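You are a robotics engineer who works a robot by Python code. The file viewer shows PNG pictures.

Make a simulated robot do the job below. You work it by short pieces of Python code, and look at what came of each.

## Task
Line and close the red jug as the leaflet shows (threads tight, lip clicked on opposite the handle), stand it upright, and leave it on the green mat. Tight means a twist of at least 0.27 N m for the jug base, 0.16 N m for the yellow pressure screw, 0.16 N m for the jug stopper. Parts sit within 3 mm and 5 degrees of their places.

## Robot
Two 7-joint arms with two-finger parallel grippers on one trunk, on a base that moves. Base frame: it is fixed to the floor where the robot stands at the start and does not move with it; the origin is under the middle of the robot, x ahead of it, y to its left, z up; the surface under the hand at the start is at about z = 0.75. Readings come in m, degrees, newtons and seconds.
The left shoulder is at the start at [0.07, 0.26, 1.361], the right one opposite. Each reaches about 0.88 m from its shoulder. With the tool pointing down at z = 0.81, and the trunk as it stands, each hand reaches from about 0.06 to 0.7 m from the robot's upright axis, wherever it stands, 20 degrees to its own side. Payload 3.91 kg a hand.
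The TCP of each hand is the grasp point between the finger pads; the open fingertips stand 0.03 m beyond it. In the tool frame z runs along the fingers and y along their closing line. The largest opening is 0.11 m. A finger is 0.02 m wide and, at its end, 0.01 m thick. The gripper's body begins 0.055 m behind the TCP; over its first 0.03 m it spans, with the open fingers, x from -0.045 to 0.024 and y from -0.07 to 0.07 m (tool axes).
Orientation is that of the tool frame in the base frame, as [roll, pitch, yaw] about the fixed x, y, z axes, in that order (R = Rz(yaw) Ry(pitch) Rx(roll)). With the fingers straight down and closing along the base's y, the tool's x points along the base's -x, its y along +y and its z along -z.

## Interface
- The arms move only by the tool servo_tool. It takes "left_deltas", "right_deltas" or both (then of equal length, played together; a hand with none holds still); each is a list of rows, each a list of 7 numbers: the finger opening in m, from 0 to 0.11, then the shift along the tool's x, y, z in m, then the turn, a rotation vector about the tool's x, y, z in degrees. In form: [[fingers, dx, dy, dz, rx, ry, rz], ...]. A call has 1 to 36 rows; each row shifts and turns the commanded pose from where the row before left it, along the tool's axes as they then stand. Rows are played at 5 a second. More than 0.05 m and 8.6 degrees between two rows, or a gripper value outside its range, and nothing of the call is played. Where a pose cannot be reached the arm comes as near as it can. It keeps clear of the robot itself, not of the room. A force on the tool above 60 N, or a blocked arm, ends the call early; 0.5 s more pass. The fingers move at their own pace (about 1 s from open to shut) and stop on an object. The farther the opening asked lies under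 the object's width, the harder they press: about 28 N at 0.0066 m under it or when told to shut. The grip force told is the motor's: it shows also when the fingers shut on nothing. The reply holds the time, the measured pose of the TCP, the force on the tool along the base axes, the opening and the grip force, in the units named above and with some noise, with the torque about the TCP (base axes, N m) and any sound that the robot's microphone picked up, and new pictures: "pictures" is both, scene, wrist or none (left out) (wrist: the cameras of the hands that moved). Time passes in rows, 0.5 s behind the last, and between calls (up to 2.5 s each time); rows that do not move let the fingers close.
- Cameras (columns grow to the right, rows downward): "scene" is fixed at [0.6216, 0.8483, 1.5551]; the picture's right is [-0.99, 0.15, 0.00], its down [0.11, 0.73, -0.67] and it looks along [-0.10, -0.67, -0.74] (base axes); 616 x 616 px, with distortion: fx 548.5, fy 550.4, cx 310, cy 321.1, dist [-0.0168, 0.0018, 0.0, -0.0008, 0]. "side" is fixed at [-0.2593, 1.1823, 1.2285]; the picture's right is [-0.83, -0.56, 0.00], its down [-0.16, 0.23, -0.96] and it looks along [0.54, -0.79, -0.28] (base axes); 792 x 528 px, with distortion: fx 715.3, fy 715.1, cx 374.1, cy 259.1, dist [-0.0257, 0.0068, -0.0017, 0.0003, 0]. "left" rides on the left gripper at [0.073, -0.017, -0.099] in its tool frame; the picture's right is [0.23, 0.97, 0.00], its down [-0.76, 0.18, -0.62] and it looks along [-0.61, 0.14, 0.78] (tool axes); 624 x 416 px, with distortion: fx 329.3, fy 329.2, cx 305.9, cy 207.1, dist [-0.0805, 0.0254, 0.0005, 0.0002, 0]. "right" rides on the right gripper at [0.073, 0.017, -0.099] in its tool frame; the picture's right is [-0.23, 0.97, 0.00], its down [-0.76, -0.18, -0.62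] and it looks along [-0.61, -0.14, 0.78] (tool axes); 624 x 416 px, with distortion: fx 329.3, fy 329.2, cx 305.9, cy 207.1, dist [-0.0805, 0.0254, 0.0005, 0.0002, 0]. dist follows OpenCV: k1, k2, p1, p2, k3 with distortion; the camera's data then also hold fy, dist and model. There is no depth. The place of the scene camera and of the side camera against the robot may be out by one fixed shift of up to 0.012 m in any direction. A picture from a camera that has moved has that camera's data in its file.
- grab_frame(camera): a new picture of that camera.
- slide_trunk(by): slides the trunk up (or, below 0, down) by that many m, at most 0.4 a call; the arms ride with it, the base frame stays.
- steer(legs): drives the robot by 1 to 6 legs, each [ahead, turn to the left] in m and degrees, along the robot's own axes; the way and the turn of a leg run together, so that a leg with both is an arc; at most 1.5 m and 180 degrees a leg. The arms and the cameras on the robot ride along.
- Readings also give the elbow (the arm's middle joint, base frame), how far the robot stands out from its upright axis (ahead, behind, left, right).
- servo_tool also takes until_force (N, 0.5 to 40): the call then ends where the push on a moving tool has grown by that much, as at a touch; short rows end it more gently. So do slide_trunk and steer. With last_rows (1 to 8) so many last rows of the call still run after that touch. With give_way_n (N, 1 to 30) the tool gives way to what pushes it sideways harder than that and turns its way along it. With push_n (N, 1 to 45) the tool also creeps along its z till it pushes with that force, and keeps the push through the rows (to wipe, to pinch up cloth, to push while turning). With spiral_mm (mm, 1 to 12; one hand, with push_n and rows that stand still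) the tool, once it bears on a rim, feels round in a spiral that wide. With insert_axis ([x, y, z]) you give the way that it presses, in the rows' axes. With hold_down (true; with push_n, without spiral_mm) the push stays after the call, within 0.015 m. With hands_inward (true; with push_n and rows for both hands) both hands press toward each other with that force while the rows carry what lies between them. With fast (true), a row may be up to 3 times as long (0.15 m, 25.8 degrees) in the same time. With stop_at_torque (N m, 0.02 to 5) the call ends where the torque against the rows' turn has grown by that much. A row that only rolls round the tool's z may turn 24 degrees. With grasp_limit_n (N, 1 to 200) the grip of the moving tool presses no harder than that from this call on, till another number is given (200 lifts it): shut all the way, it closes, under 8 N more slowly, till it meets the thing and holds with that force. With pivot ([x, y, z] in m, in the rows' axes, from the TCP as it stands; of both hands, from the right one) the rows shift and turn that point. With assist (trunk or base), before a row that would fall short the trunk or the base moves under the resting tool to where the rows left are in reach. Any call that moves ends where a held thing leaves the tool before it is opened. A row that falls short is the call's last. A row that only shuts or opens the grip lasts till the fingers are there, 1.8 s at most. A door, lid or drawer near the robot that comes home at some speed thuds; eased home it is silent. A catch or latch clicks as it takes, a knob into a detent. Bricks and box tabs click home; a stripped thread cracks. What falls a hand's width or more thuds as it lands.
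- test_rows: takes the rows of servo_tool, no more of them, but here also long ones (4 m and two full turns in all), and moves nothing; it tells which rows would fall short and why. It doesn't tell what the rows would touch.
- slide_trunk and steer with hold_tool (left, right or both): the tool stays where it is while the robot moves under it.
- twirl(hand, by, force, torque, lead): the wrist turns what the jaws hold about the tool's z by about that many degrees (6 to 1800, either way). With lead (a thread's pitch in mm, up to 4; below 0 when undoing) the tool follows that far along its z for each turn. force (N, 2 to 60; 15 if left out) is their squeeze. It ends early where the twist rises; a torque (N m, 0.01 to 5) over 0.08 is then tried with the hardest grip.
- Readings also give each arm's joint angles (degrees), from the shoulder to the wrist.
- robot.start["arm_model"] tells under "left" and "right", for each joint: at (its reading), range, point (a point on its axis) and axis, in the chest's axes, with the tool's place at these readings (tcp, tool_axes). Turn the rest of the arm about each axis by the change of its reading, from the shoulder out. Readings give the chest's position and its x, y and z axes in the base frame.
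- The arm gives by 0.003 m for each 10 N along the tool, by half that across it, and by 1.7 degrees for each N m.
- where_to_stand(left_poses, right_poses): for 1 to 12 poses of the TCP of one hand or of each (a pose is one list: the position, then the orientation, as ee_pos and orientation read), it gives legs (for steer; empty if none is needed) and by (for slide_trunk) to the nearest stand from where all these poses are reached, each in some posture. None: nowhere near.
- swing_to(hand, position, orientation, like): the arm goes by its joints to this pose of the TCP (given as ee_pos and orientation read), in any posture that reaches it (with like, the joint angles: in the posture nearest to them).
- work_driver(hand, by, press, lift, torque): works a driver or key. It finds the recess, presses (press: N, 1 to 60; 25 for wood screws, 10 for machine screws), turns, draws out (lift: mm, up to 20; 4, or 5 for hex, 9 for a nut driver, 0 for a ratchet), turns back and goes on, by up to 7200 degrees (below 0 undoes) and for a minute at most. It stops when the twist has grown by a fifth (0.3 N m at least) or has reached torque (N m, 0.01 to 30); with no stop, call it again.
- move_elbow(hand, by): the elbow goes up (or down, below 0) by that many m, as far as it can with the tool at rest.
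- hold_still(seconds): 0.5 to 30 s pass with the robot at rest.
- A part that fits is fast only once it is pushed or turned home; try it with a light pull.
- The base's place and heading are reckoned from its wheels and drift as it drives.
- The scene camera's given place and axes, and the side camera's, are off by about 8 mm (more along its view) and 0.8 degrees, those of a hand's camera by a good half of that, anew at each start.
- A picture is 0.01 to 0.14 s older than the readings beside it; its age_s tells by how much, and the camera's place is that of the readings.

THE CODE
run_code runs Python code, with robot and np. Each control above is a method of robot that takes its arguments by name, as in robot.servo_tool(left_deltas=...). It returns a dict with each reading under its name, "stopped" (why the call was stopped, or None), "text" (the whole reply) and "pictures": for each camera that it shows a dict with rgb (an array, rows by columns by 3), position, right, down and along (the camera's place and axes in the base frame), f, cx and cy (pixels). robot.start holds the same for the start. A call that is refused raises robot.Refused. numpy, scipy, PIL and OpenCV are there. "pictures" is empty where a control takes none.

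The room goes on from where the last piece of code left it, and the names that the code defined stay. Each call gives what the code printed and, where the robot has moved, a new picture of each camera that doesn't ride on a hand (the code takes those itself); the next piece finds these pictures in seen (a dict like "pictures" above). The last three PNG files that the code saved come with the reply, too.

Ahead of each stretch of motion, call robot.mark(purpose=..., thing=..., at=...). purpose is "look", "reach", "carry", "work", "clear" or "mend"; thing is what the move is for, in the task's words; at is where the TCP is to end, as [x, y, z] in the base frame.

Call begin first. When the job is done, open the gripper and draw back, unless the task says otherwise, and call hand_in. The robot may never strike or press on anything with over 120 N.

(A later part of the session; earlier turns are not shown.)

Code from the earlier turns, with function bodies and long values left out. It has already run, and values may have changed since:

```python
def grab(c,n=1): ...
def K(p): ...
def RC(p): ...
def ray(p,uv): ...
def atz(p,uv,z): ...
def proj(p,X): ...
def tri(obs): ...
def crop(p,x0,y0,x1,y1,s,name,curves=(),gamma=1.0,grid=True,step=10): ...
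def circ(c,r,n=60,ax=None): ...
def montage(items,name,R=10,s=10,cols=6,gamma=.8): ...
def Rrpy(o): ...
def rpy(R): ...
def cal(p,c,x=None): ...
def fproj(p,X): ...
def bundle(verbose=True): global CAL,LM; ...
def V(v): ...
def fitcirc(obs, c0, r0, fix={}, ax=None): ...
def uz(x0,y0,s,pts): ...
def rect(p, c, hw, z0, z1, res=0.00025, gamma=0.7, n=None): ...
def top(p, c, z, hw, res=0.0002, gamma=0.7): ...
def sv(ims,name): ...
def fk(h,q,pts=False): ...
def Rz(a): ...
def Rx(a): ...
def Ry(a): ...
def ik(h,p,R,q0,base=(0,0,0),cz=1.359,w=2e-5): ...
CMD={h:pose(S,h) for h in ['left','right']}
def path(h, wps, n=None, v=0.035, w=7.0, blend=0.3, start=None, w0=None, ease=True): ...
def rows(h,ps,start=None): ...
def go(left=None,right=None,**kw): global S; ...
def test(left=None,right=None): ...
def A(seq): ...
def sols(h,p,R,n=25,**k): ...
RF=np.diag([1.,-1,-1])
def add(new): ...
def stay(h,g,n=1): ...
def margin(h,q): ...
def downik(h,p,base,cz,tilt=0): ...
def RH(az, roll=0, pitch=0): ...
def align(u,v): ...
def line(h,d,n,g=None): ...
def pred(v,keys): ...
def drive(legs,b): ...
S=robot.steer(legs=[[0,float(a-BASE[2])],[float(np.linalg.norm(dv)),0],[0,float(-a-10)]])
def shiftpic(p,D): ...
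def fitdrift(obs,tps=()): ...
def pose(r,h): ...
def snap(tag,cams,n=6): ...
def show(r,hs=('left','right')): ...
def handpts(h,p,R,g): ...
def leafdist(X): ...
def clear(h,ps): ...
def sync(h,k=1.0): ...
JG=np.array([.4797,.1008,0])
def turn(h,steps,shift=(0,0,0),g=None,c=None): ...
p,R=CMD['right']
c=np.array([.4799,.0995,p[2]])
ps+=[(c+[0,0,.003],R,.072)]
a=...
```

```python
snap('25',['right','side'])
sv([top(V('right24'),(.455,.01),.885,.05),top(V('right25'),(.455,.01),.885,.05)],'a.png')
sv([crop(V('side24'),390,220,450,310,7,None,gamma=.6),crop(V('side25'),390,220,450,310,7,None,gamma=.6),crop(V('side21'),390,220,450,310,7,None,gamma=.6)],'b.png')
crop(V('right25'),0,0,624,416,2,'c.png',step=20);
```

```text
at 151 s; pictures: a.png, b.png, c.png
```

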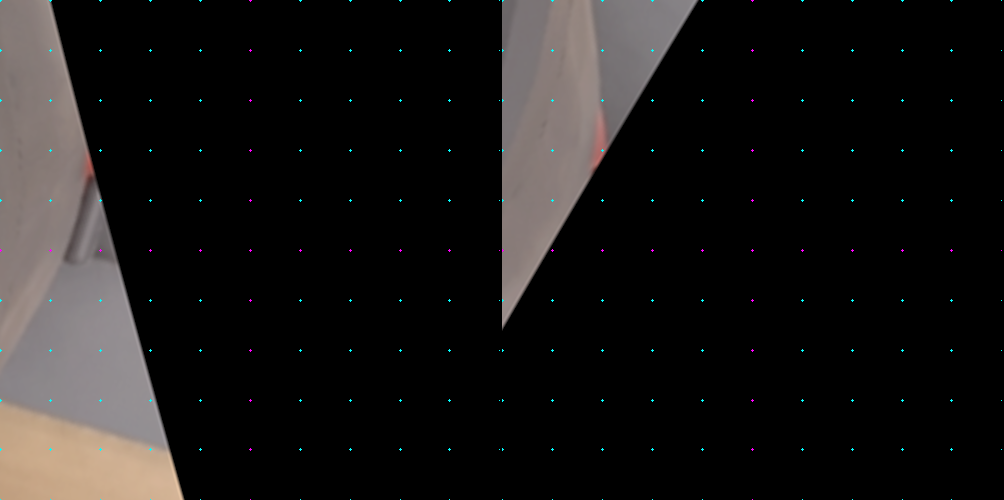

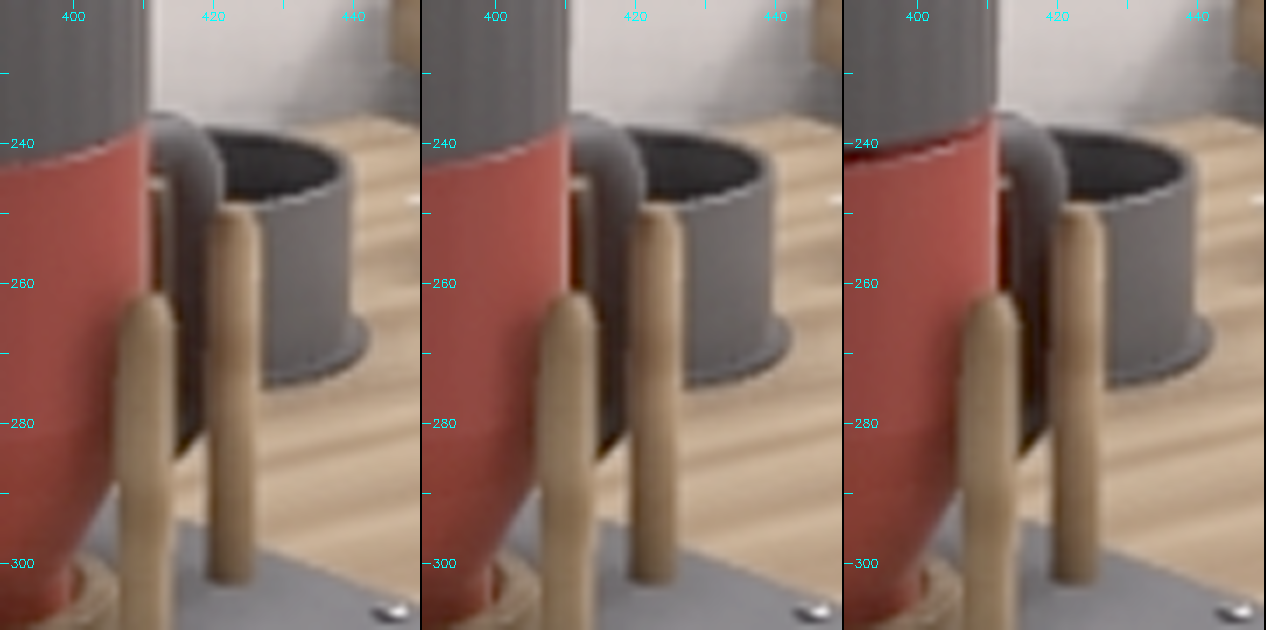

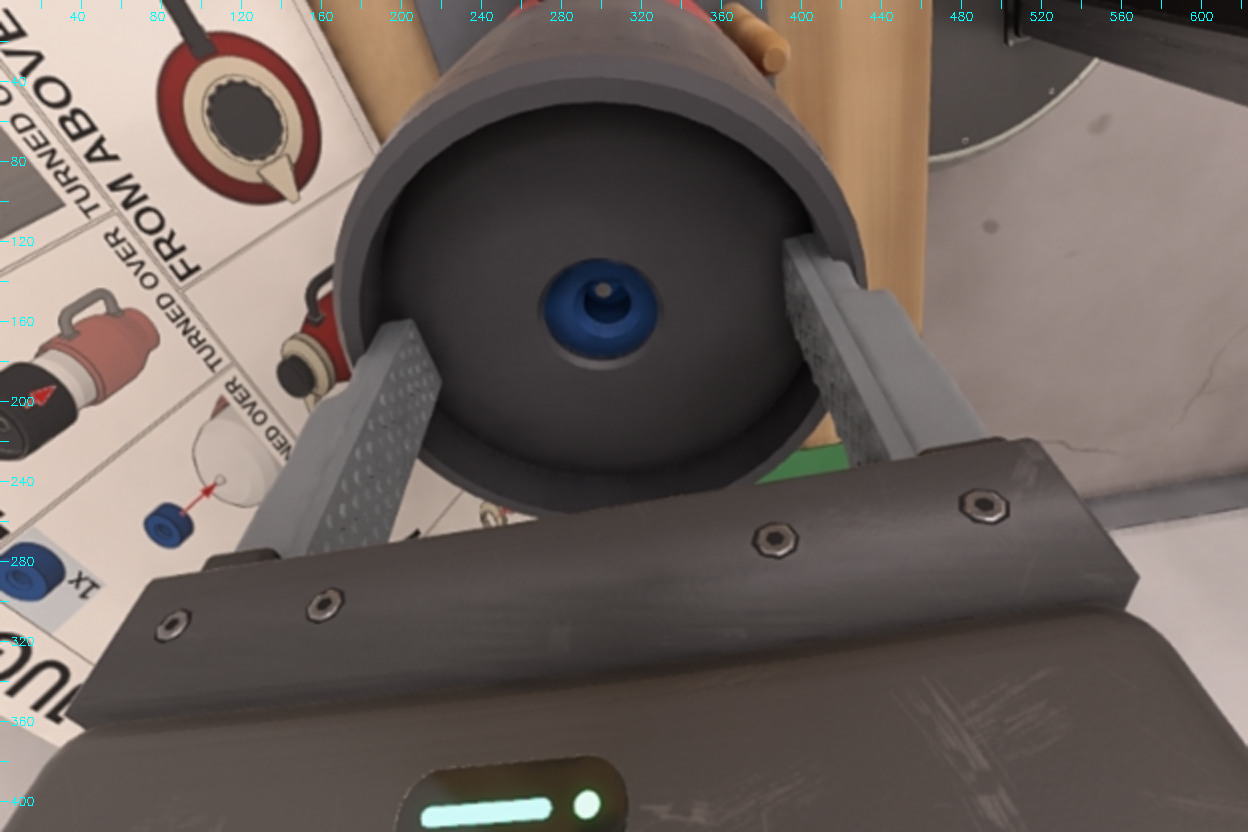

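```python
for i in range(8):
    m=S['right_moment'][2]
    if m>=.36: break
    st=1.3 if m<.15 else .6
    go(right=turn('right',[st/2,st/2]))
```

```text
t 154.0 stopped: None chest z 1.3629
  right [0.4819 0.0998 1.0239] [-179.4   -0.2 -108. ] F [0.6, -1.4, 3.1] M [-0.06, -0.1, 0.39] w 0.0867 0.1 q [94.9, 8.0, -113.9, 122.0, -68.1, -8.2, 118.7] err mm [ 0.9 -0.3  1.4] deg [ 0.1 -0.1  0.7]
   {"right joints allow a turn about the tool's z of": [50.0, -290.0]}
at 154 s; pictures: scene, side
```

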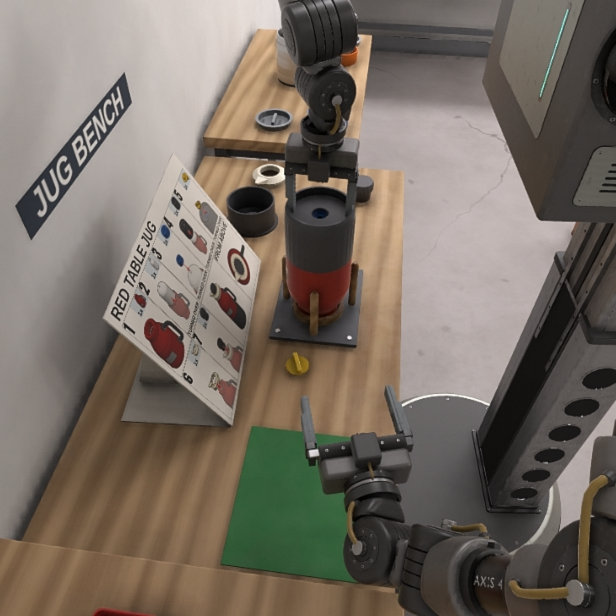

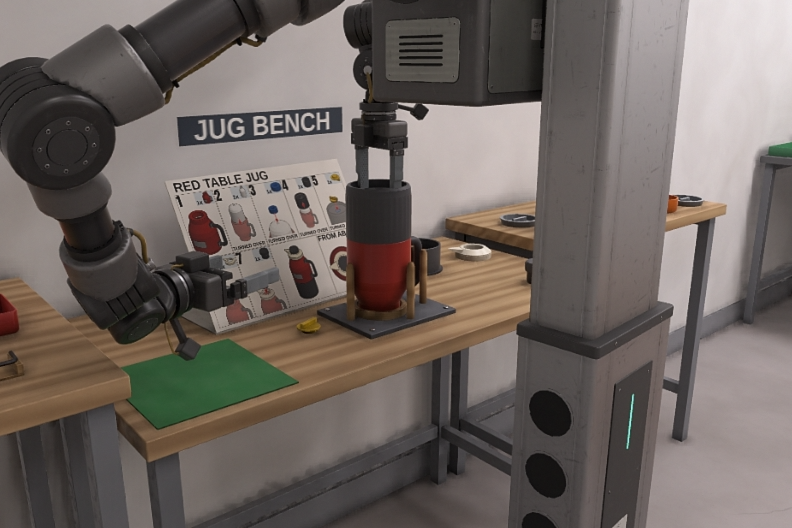

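```python
YS=(LM['yel1']+LM['yel2'])/2; wv=LM['yel2']-LM['yel1']; ya=np.degrees(np.arctan2(wv[1],wv[0])); print(YS,ya)
Y0=np.array([YS[0],YS[1],0])
p,R=CMD['right']
pr=[(p,R,.065)]+path('right',[(p+[0,0,.04],Rz(-85)@RF,.05),(Y0+[0,0,1.05],Rz(-15)@RF,.035),(Y0+[0,.005,.94],Rz(55)@RF,.03),(Y0+[0,0,.825],Rz(ya)@RF,.026)],w0=.065,w=7.9)
print(len(pr)); clear('right',pr); test(right=pr+[(Y0+[0,0,.79],Rz(ya)@RF,.026)])
def cyl(X,c,r,z1,z0=.7):
    dr=np.linalg.norm(X[:,:2]-np.array(c)[:2],axis=1)-r; dz=np.maximum(X[:,2]-z1,z0-X[:,2])
    return np.where((dr>0)&(dz>0),np.hypot(dr,dz),np.maximum(dr,dz))
def jugclear(h,ps,other=None):
    o=[]
    Xo,ro=handpts('left' if h=='right' else 'right',*CMD['left' if h=='right' else 'right'],.11)
    for p,R,g in ps:
        X,rr=handpts(h,p,R,g); o.append([(cyl(X,JG,.061,1.007)-rr).min(),(cyl(X,LM['post1'],.008,.868)-rr).min(),(np.linalg.norm(X[:,None]-Xo[None],axis=2)-rr[:,None]-ro[None]).min()])
    print((np.array(o).T*1000).round())
jugclear('right',pr+[(Y0+[0,0,.79],Rz(ya)@RF,.026)])
```

```text
[0.5416 0.2402 0.7704] 95.19986202488766
29
clearance leaflet, wall, table [0.0819 0.2441 0.039 ]
every row is in reach
[[-21. -16.  -7.   6.  16.  18.  17.  15.  14.  12.  16.  26.  37.  47.  54.  60.  60.  48.  39.  34.  34.  40.  45.  47.  46.  41.  35.  28.  25.
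   25.]
 [136. 140. 147. 157. 164. 162. 158. 156. 154. 151. 150. 149. 147. 144. 140. 133. 123. 114. 106.  98.  92.  86.  80.  74.  67.  64.  41.  28.  22.
   17.]
 [297. 301. 311. 325. 326. 311. 292. 273. 255. 238. 221. 205. 192. 181. 171. 164. 159. 156. 155. 152. 149. 147. 144. 125. 105.  89.  77.  72.  71.
   73.]]
at 156 s; pictures: scene, side
```

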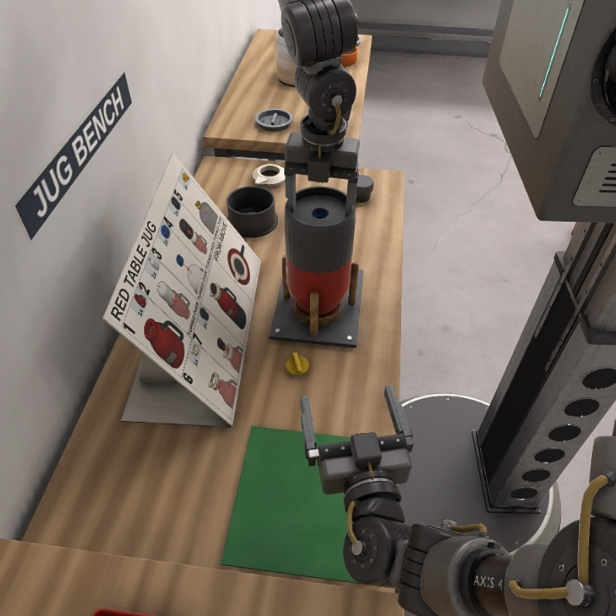

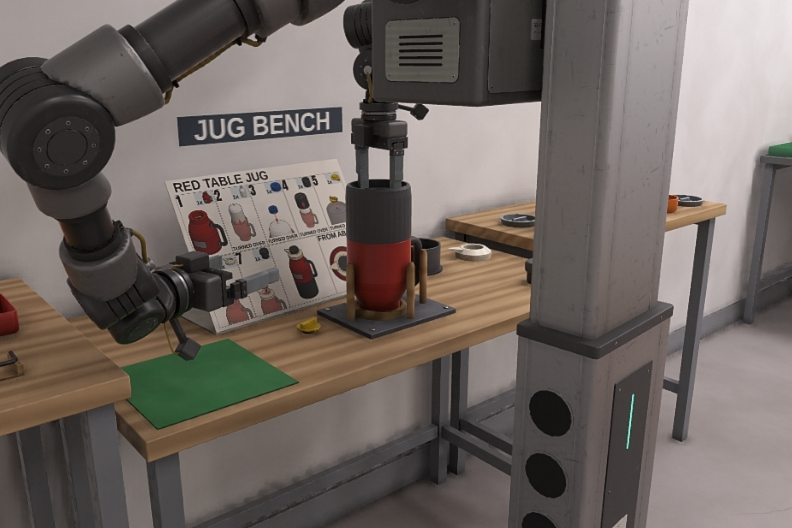

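```python
robot.mark(purpose='reach',thing='yellow pressure screw',at=list(Y0+[0,0,.791]))
pr=[(p,R,.065)]+path('right',[(p+[0,0,.042],Rz(-85)@RF,.05),(Y0+[0,0,1.06],Rz(-15)@RF,.035),(Y0+[0,.005,.94],Rz(55)@RF,.03),(Y0+[0,0,.825],Rz(ya)@RF,.026)],w0=.065,w=7.9)
go(right=pr)
snap('26',['right','side','scene'])
crop(V('right26'),200,50,400,200,6,'a.png',[circ(Y0+[0,0,.76],.022),np.linspace(LM['yel1'],LM['yel2'],20)])
sv([rect(V('side26'),Y0,.05,.73,.85,.0002),top(V('right26'),Y0,.7704,.04,.00015)],'b.png')
```

```text
t 163.1 stopped: None chest z 1.3629
  right [0.5423 0.2397 0.8259] [179.8   0.2  95. ] F [-0.5, -0.1, 0.1] M [0.02, -0.01, -0.02] w 0.0274 0.0 q [66.9, -14.7, -118.2, 65.3, -61.1, -11.6, -113.4] err mm [ 0.7 -0.5  0.9] deg [-0.2 -0.2 -0.2]
   {"right joints allow a turn about the tool's z of": [320.0, -70.0]}
at 163 s; pictures: scene, side, a.png, b.png
```

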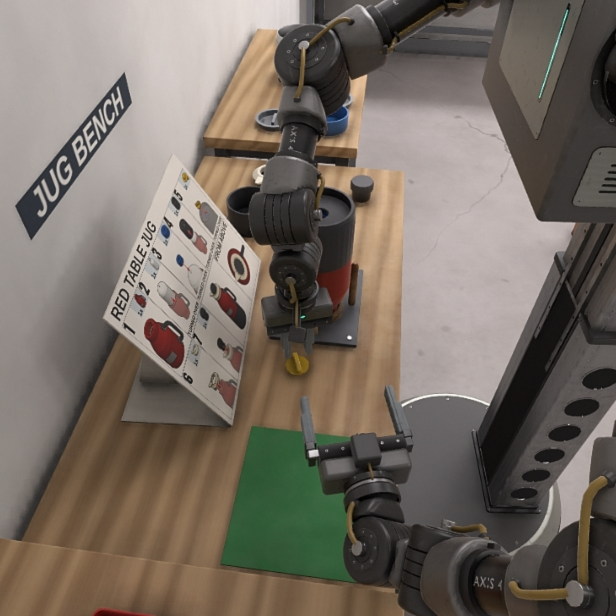

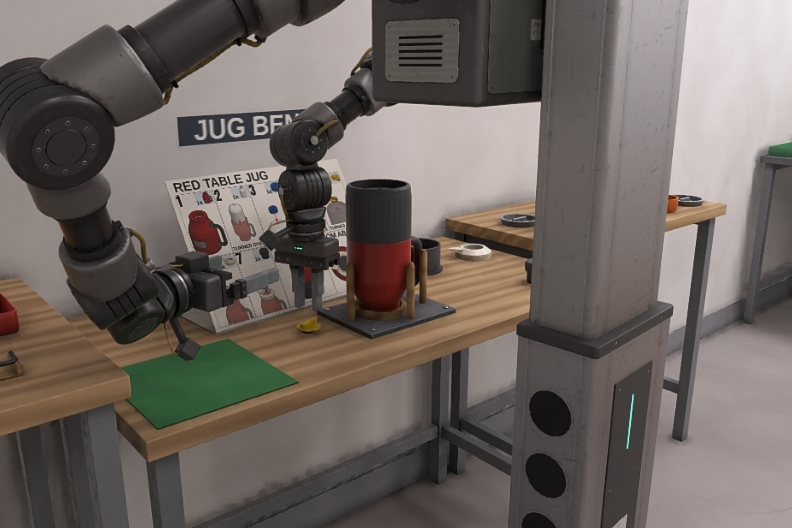

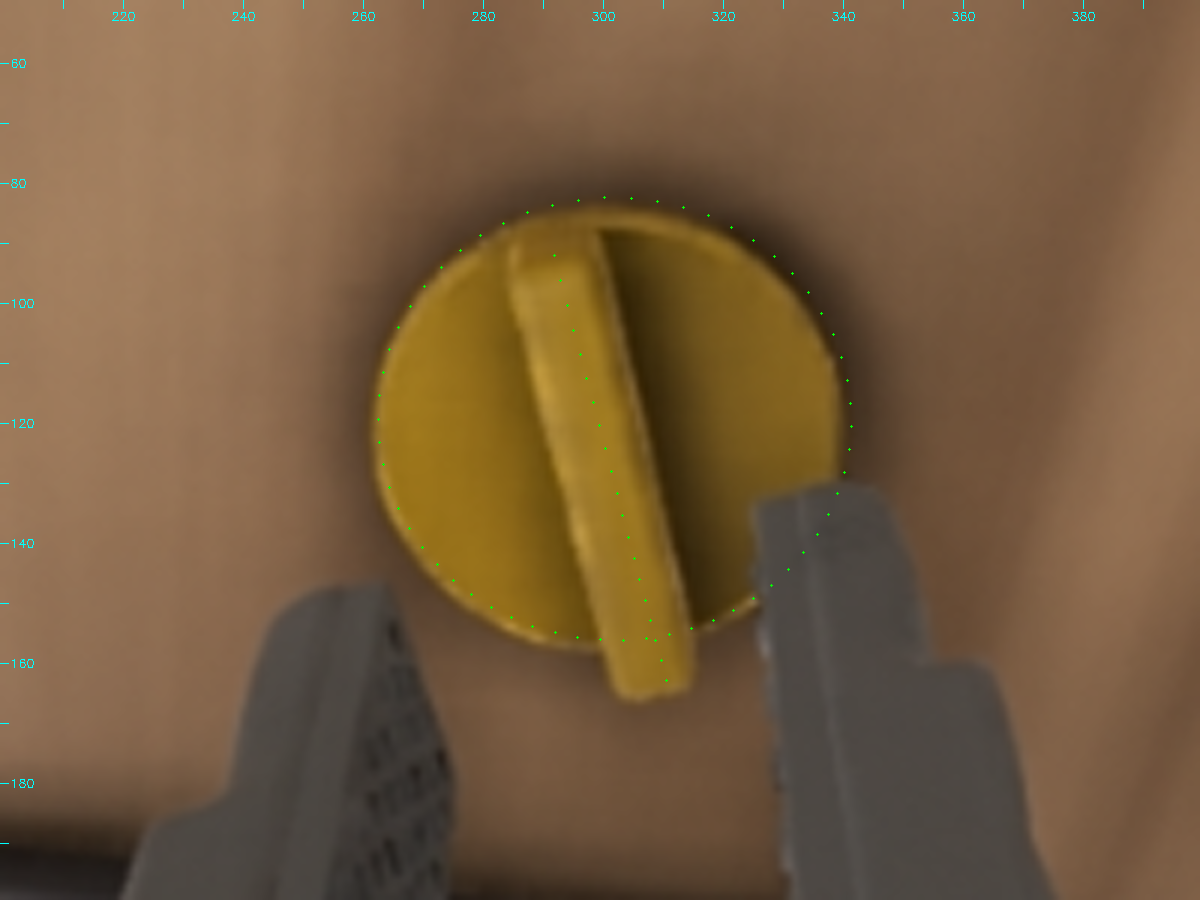

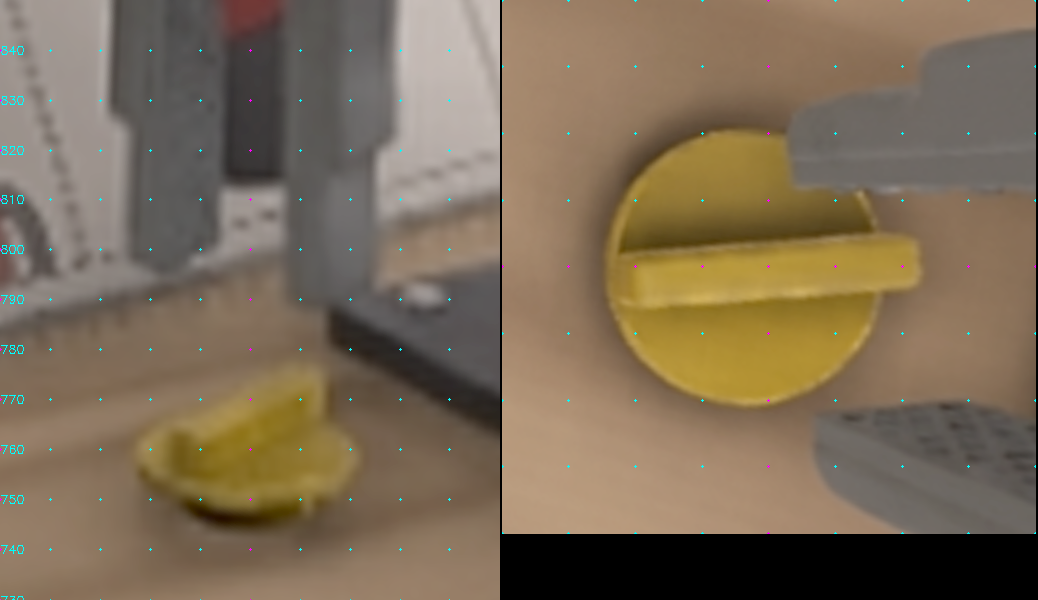

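```python
sync('right',.8)
Y1=np.array([.5408,.2388,0]); RY=Rz(94.5)@RF
go(right=path('right',[(Y1+[0,0,.7905],RY,.022)],n=5))
go(right=stay('right',0,2))
snap('27',['right','side'])
crop(V('right27'),200,70,400,220,6,'a.png',[circ(Y1+[0,0,.759],.022)])
sv([rect(V('side27'),Y1,.05,.73,.85,.0002),top(V('right27'),Y1,.759,.04,.00015)],'b.png')
HO=np.array([.4808,.1003,0])
pr=path('right',[(Y1+[0,.003,.90],Rz(105)@RF,0),(Y1+[0,0,1.07],Rz(135)@RF,0),(HO+[0,0,1.075],Rz(168)@RF,0),(HO+[0,0,1.044],Rz(172)@RF,0)],v=.03,blend=.4)
print(len(pr)); clear('right',pr); test(right=pr); jugclear('right',pr)
```

```text
t 164.6 stopped: None chest z 1.3627
  right [0.5407 0.2388 0.7899] [180.    0.   94.7] F [0.8, -0.7, 2.9] M [-0.01, -0.04, 0.02] w 0.0212 0.1 q [61.5, -15.3, -117.3, 57.3, -59.5, -13.3, -119.9] err mm [-0.1  0.  -0.6] deg [ 0.  -0.   0.2]
   {"right joints allow a turn about the tool's z of": [240.0, -70.0]}
t 165.6 stopped: None chest z 1.3627
  right [0.5407 0.2391 0.79  ] [180.    0.1  94.7] F [-1.0, 0.2, 4.0] M [-0.01, 0.01, -0.02] w 0.007 28.4 q [61.5, -15.4, -117.4, 57.1, -59.5, -13.2, -119.9] err mm [-0.1  0.3 -0.5] deg [-0.1 -0.   0.2]
   {'left_mean force': [0.08, -0.18, 0.02], 'right_mean force': [0.12, -0.37, 3.42], "right joints allow a turn about the tool's z of": [240.0, -70.0]}
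18
clearance leaflet, wall, table [0.0696 0.2736 0.014 ]
every row is in reach
[[ 23.  22.  20.  18.  15.  12.  16.  40.  67.  67.  58.  46.  33.  30.  31.  28.  10.   1.]
 [ 15.  18.  37.  62.  63.  73.  89. 111. 134. 152. 163. 168. 168. 169. 172. 174. 158. 149.]
 [ 73.  72.  76.  88. 105. 127. 151. 173. 182. 196. 214. 235. 259. 284. 304. 317. 309. 303.]]
at 166 s; pictures: scene, side, a.png, b.png
```

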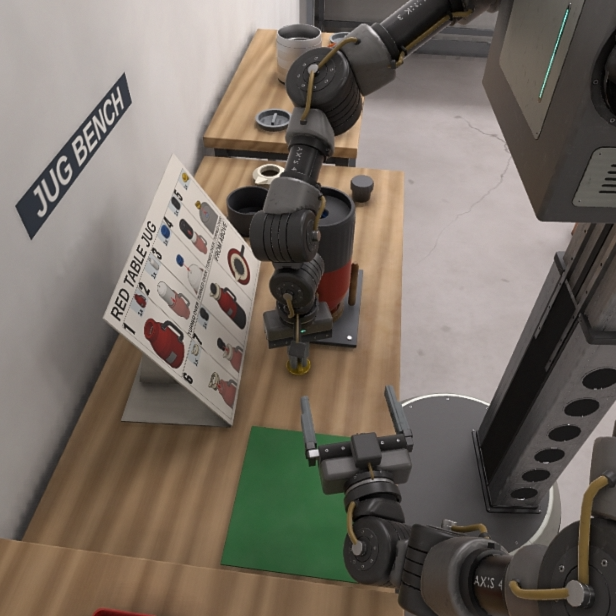

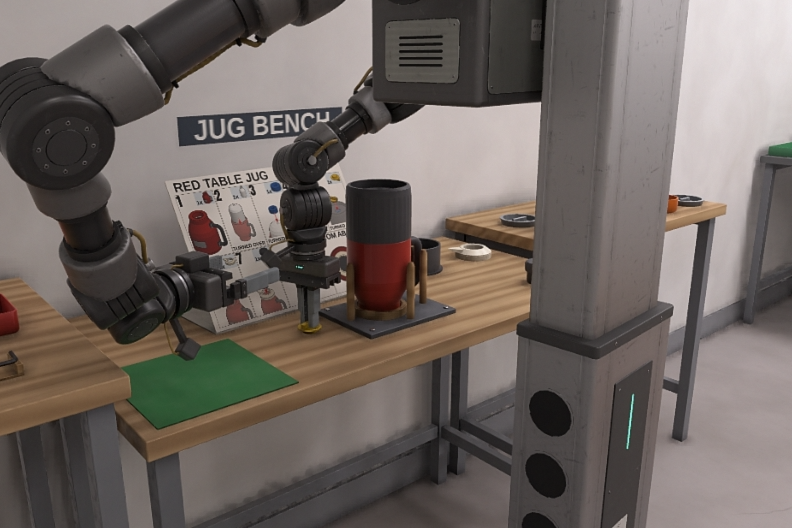

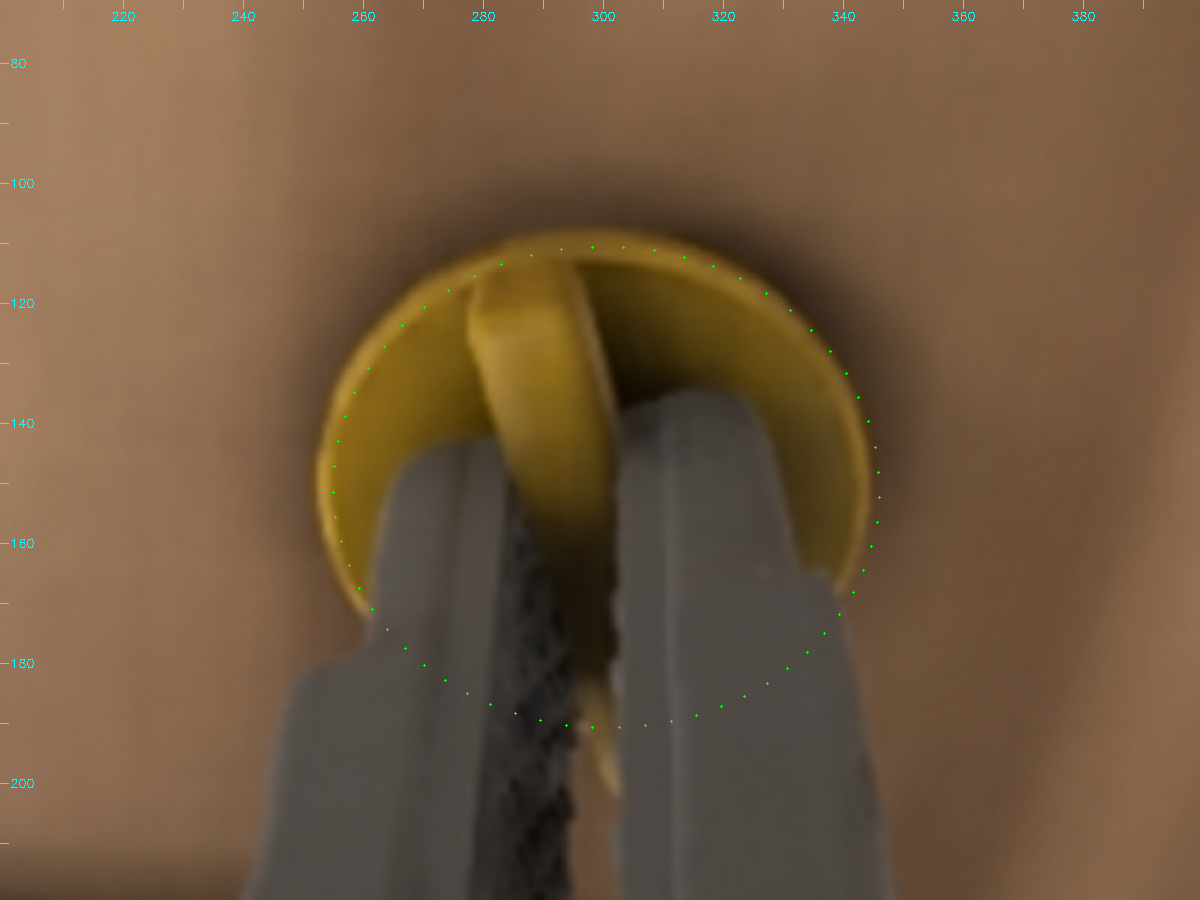

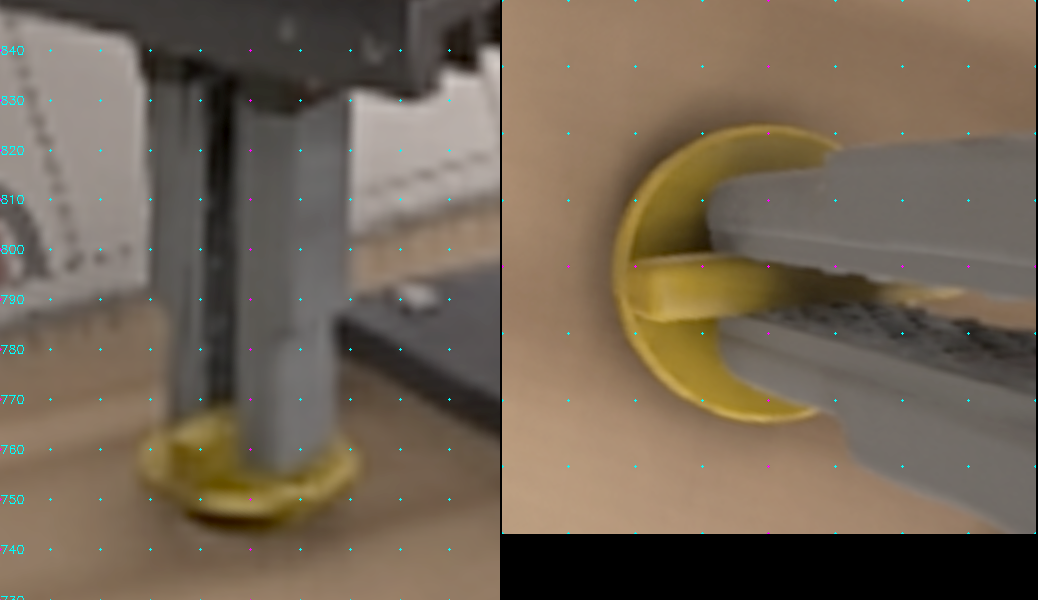

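```python
robot.mark(purpose='carry',thing='yellow pressure screw',at=list(HO+[0,0,1.03]))
pr=path('right',[(Y1+[0.003,.012,.91],Rz(105)@RF,0),(Y1+[0,.005,1.07],Rz(135)@RF,0),(HO+[0,0,1.075],Rz(168)@RF,0),(HO+[0,0,1.046],Rz(172)@RF,0)],v=.03,blend=.4)
go(right=pr)
snap('28',['right','side','scene','left'])
p,R=pose(S,'right')
crop(V('right28'),150,10,450,250,4,'a.png',[circ(HO+[0,0,1.009],.0522),circ(p+R@[0,0,.031],.022)])
sv([rect(V('side28'),HO,.07,.96,1.07,.00025),rect(V('scene28'),HO,.07,.94,1.07,.00025)],'b.png')
```

```text
t 169.9 stopped: None chest z 1.3632
  right [0.4819 0.0983 1.0447] [179.7  -0.3 172.3] F [0.2, 0.3, -0.3] M [-0.03, -0.05, -0.01] w 0.007 27.3 q [100.0, 8.1, -115.5, 123.5, -64.2, -4.3, -161.1] err mm [ 1.1 -2.  -1.3] deg [0.3 0.3 0.3]
   {"right joints allow a turn about the tool's z of": [330.0, -10.0]}
at 170 s; pictures: scene, side, a.png, b.png
```

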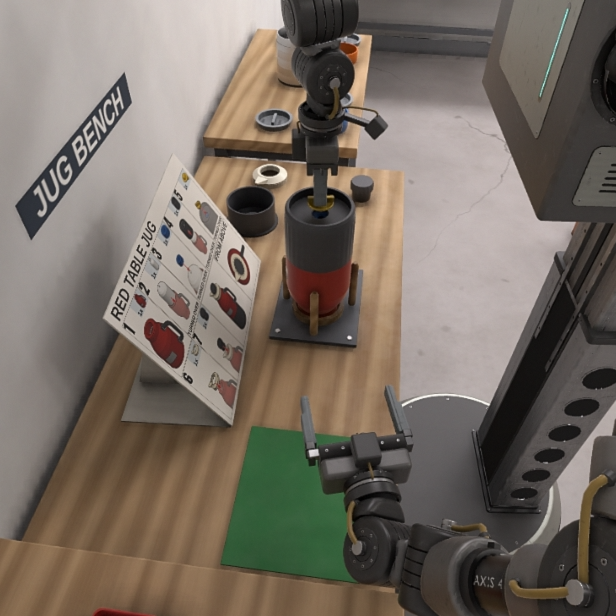

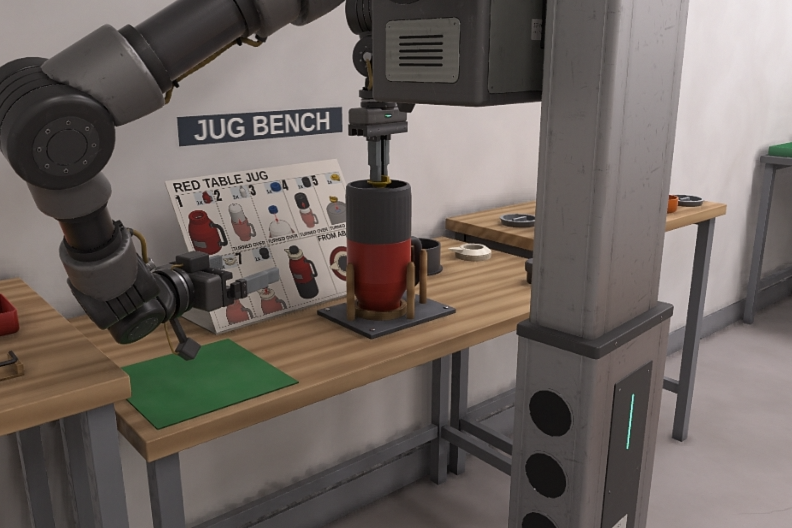

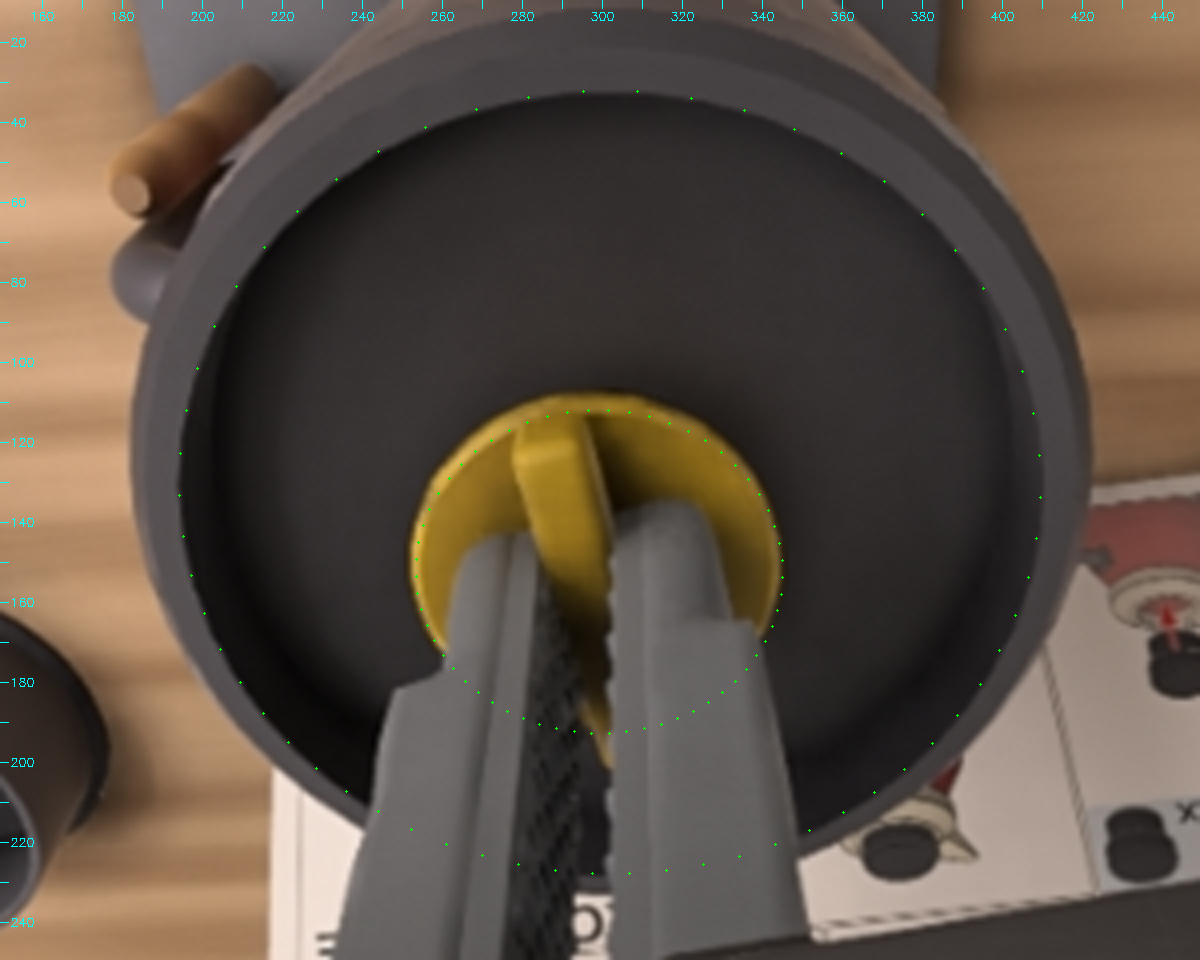

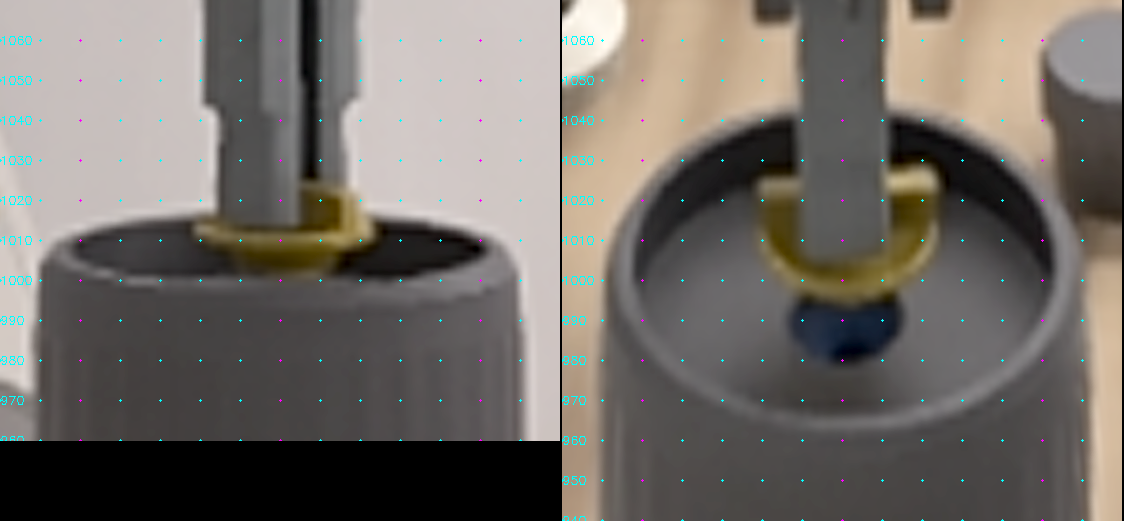

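```python
p,R=CMD['right']; R2=Rx(-.2)@Ry(-.2)@R; d0=np.array([.0005,.0016,0])
go(right=[(p+d0+[0,0,-z],R2,0) for z in [.002,.006,.009,.011,.013,.015,.017,.019,.021,.023,.025]],until_force=3)
snap('29',['right','side','scene'])
p,R=pose(S,'right')
crop(V('right29'),150,10,450,250,4,'a.png',[circ(HO+[0,0,1.009],.0522),circ(p+R@[0,0,.031],.022)])
sv([rect(V('side29'),HO,.07,.96,1.07,.00025),rect(V('scene29'),HO,.07,.94,1.07,.00025)],'b.png')
```

```text
t 171.6 stopped: stopped in row 6 (right hand): the force on the tool changed by as much as was asked; the commanded pose now lies on the row's line, as far along as the tool got chest z 1.3631
  right [0.4827 0.1002 1.0333] [179.9   0.  172.2] F [0.0, -0.4, -2.1] M [0.03, 0.07, 0.0] w 0.007 28.2 q [98.5, 7.3, -116.2, 122.3, -64.2, -5.8, -161.4] err mm [0. 0. 0.] deg [0. 0. 0.]
   {"right joints allow a turn about the tool's z of": [330.0, -10.0]}
at 172 s; pictures: scene, side, a.png, b.png
```

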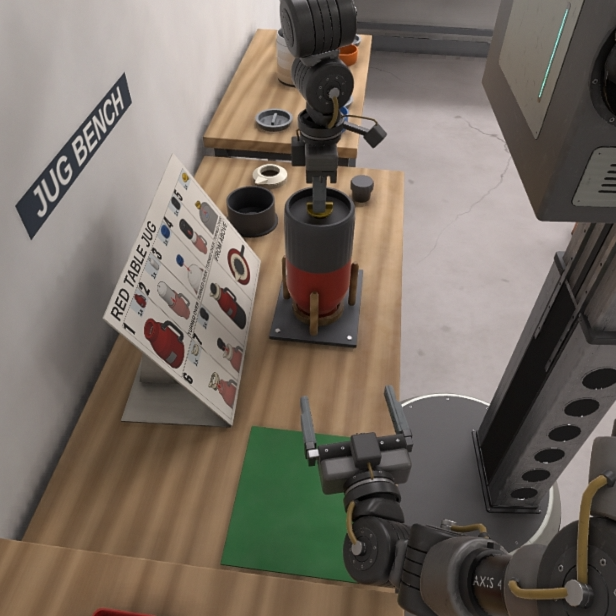

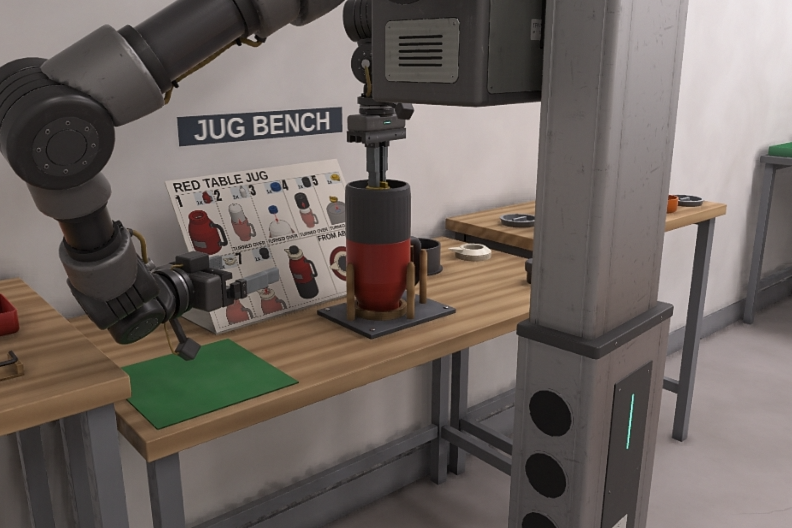

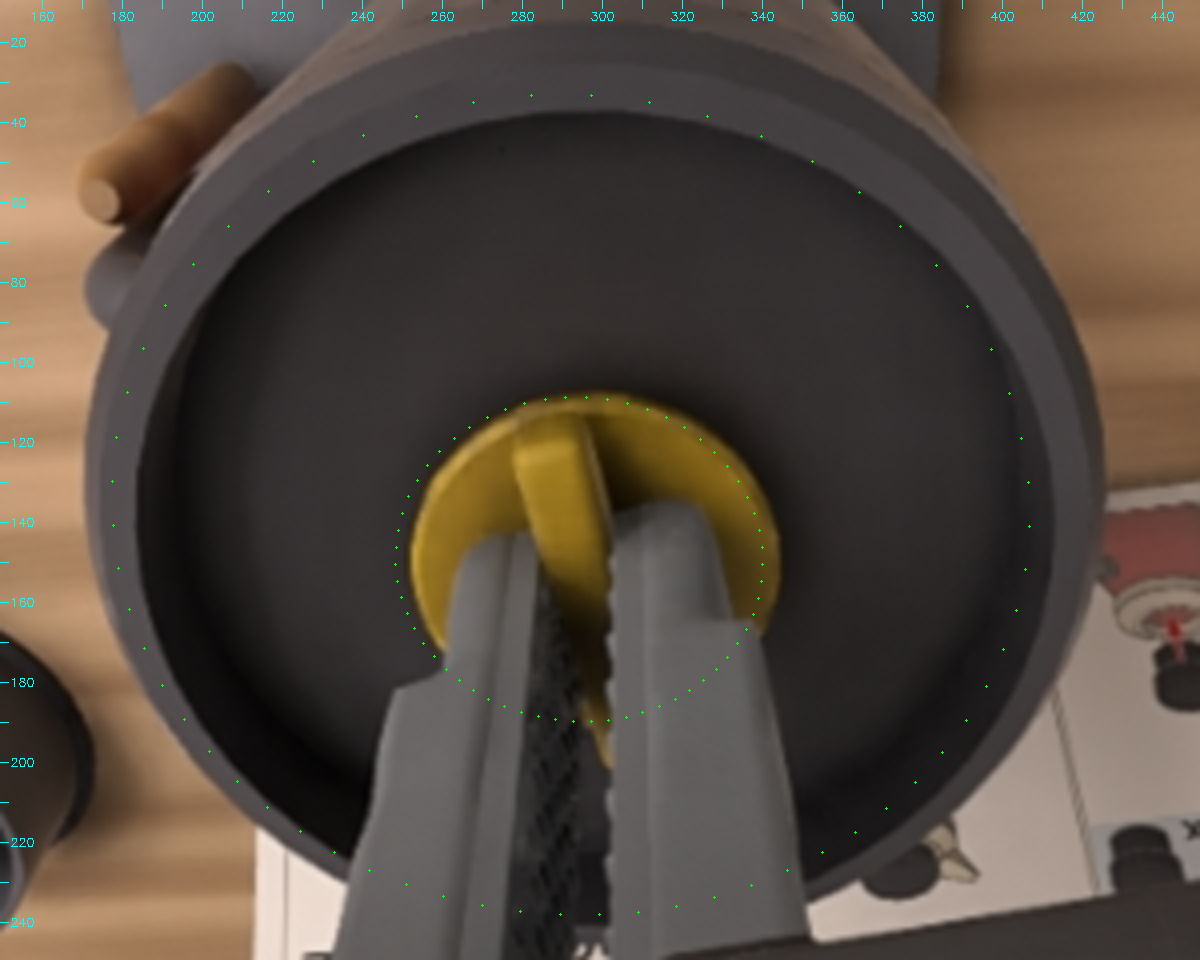

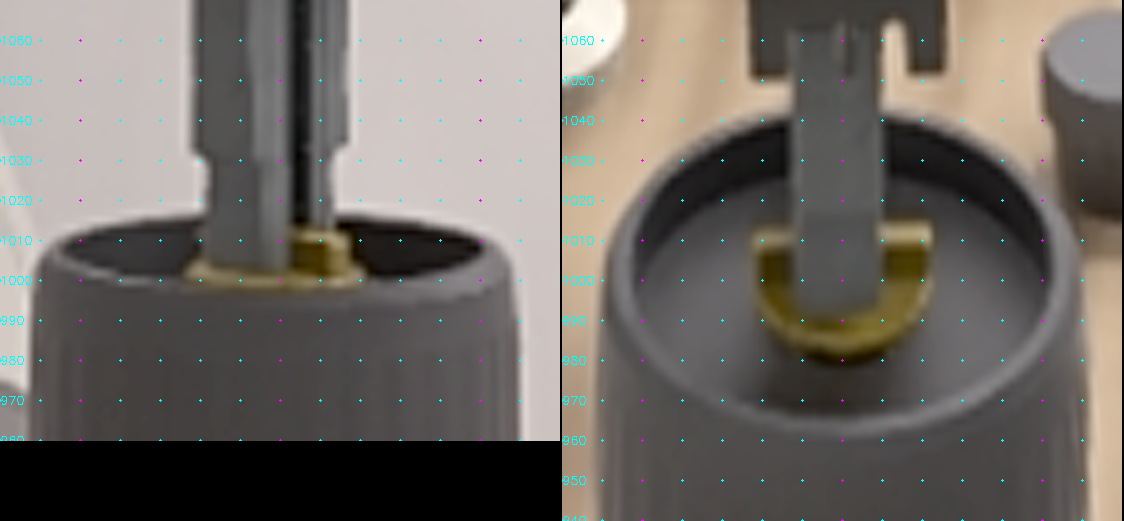

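```python
robot.mark(purpose='work',thing='yellow pressure screw',at=list(HO+[0,0,1.027]))
p,R=CMD['right']; cs_=p+R@[.0012,0,0]
go(right=turn('right',[4,8]+[11]*21+[8]*6+[6]*5+[3],c=cs_,shift=(-.0004,0,0)),push_n=4,stop_at_torque=.12)
snap('30',['right','side','scene'])
crop(V('right30'),150,10,450,250,4,'a.png')
sv([rect(V('side30'),HO,.07,.96,1.07,.00025),rect(V('scene30'),HO,.07,.94,1.07,.00025)],'b.png')
```

```text
t 179.0 stopped: None chest z 1.3632
  right [0.4834 0.1012 1.0318] [-179.9    0.  -152.1] F [1.0, 0.4, 2.7] M [0.01, 0.04, -0.01] w 0.007 28.3 q [86.3, 11.1, -100.0, 121.3, -82.7, -8.8, 161.1] err mm [0. 0. 0.] deg [0. 0. 0.]
   {"right joints allow a turn about the tool's z of": [10.0, -330.0]}
at 179 s; pictures: scene, side, a.png, b.png
```

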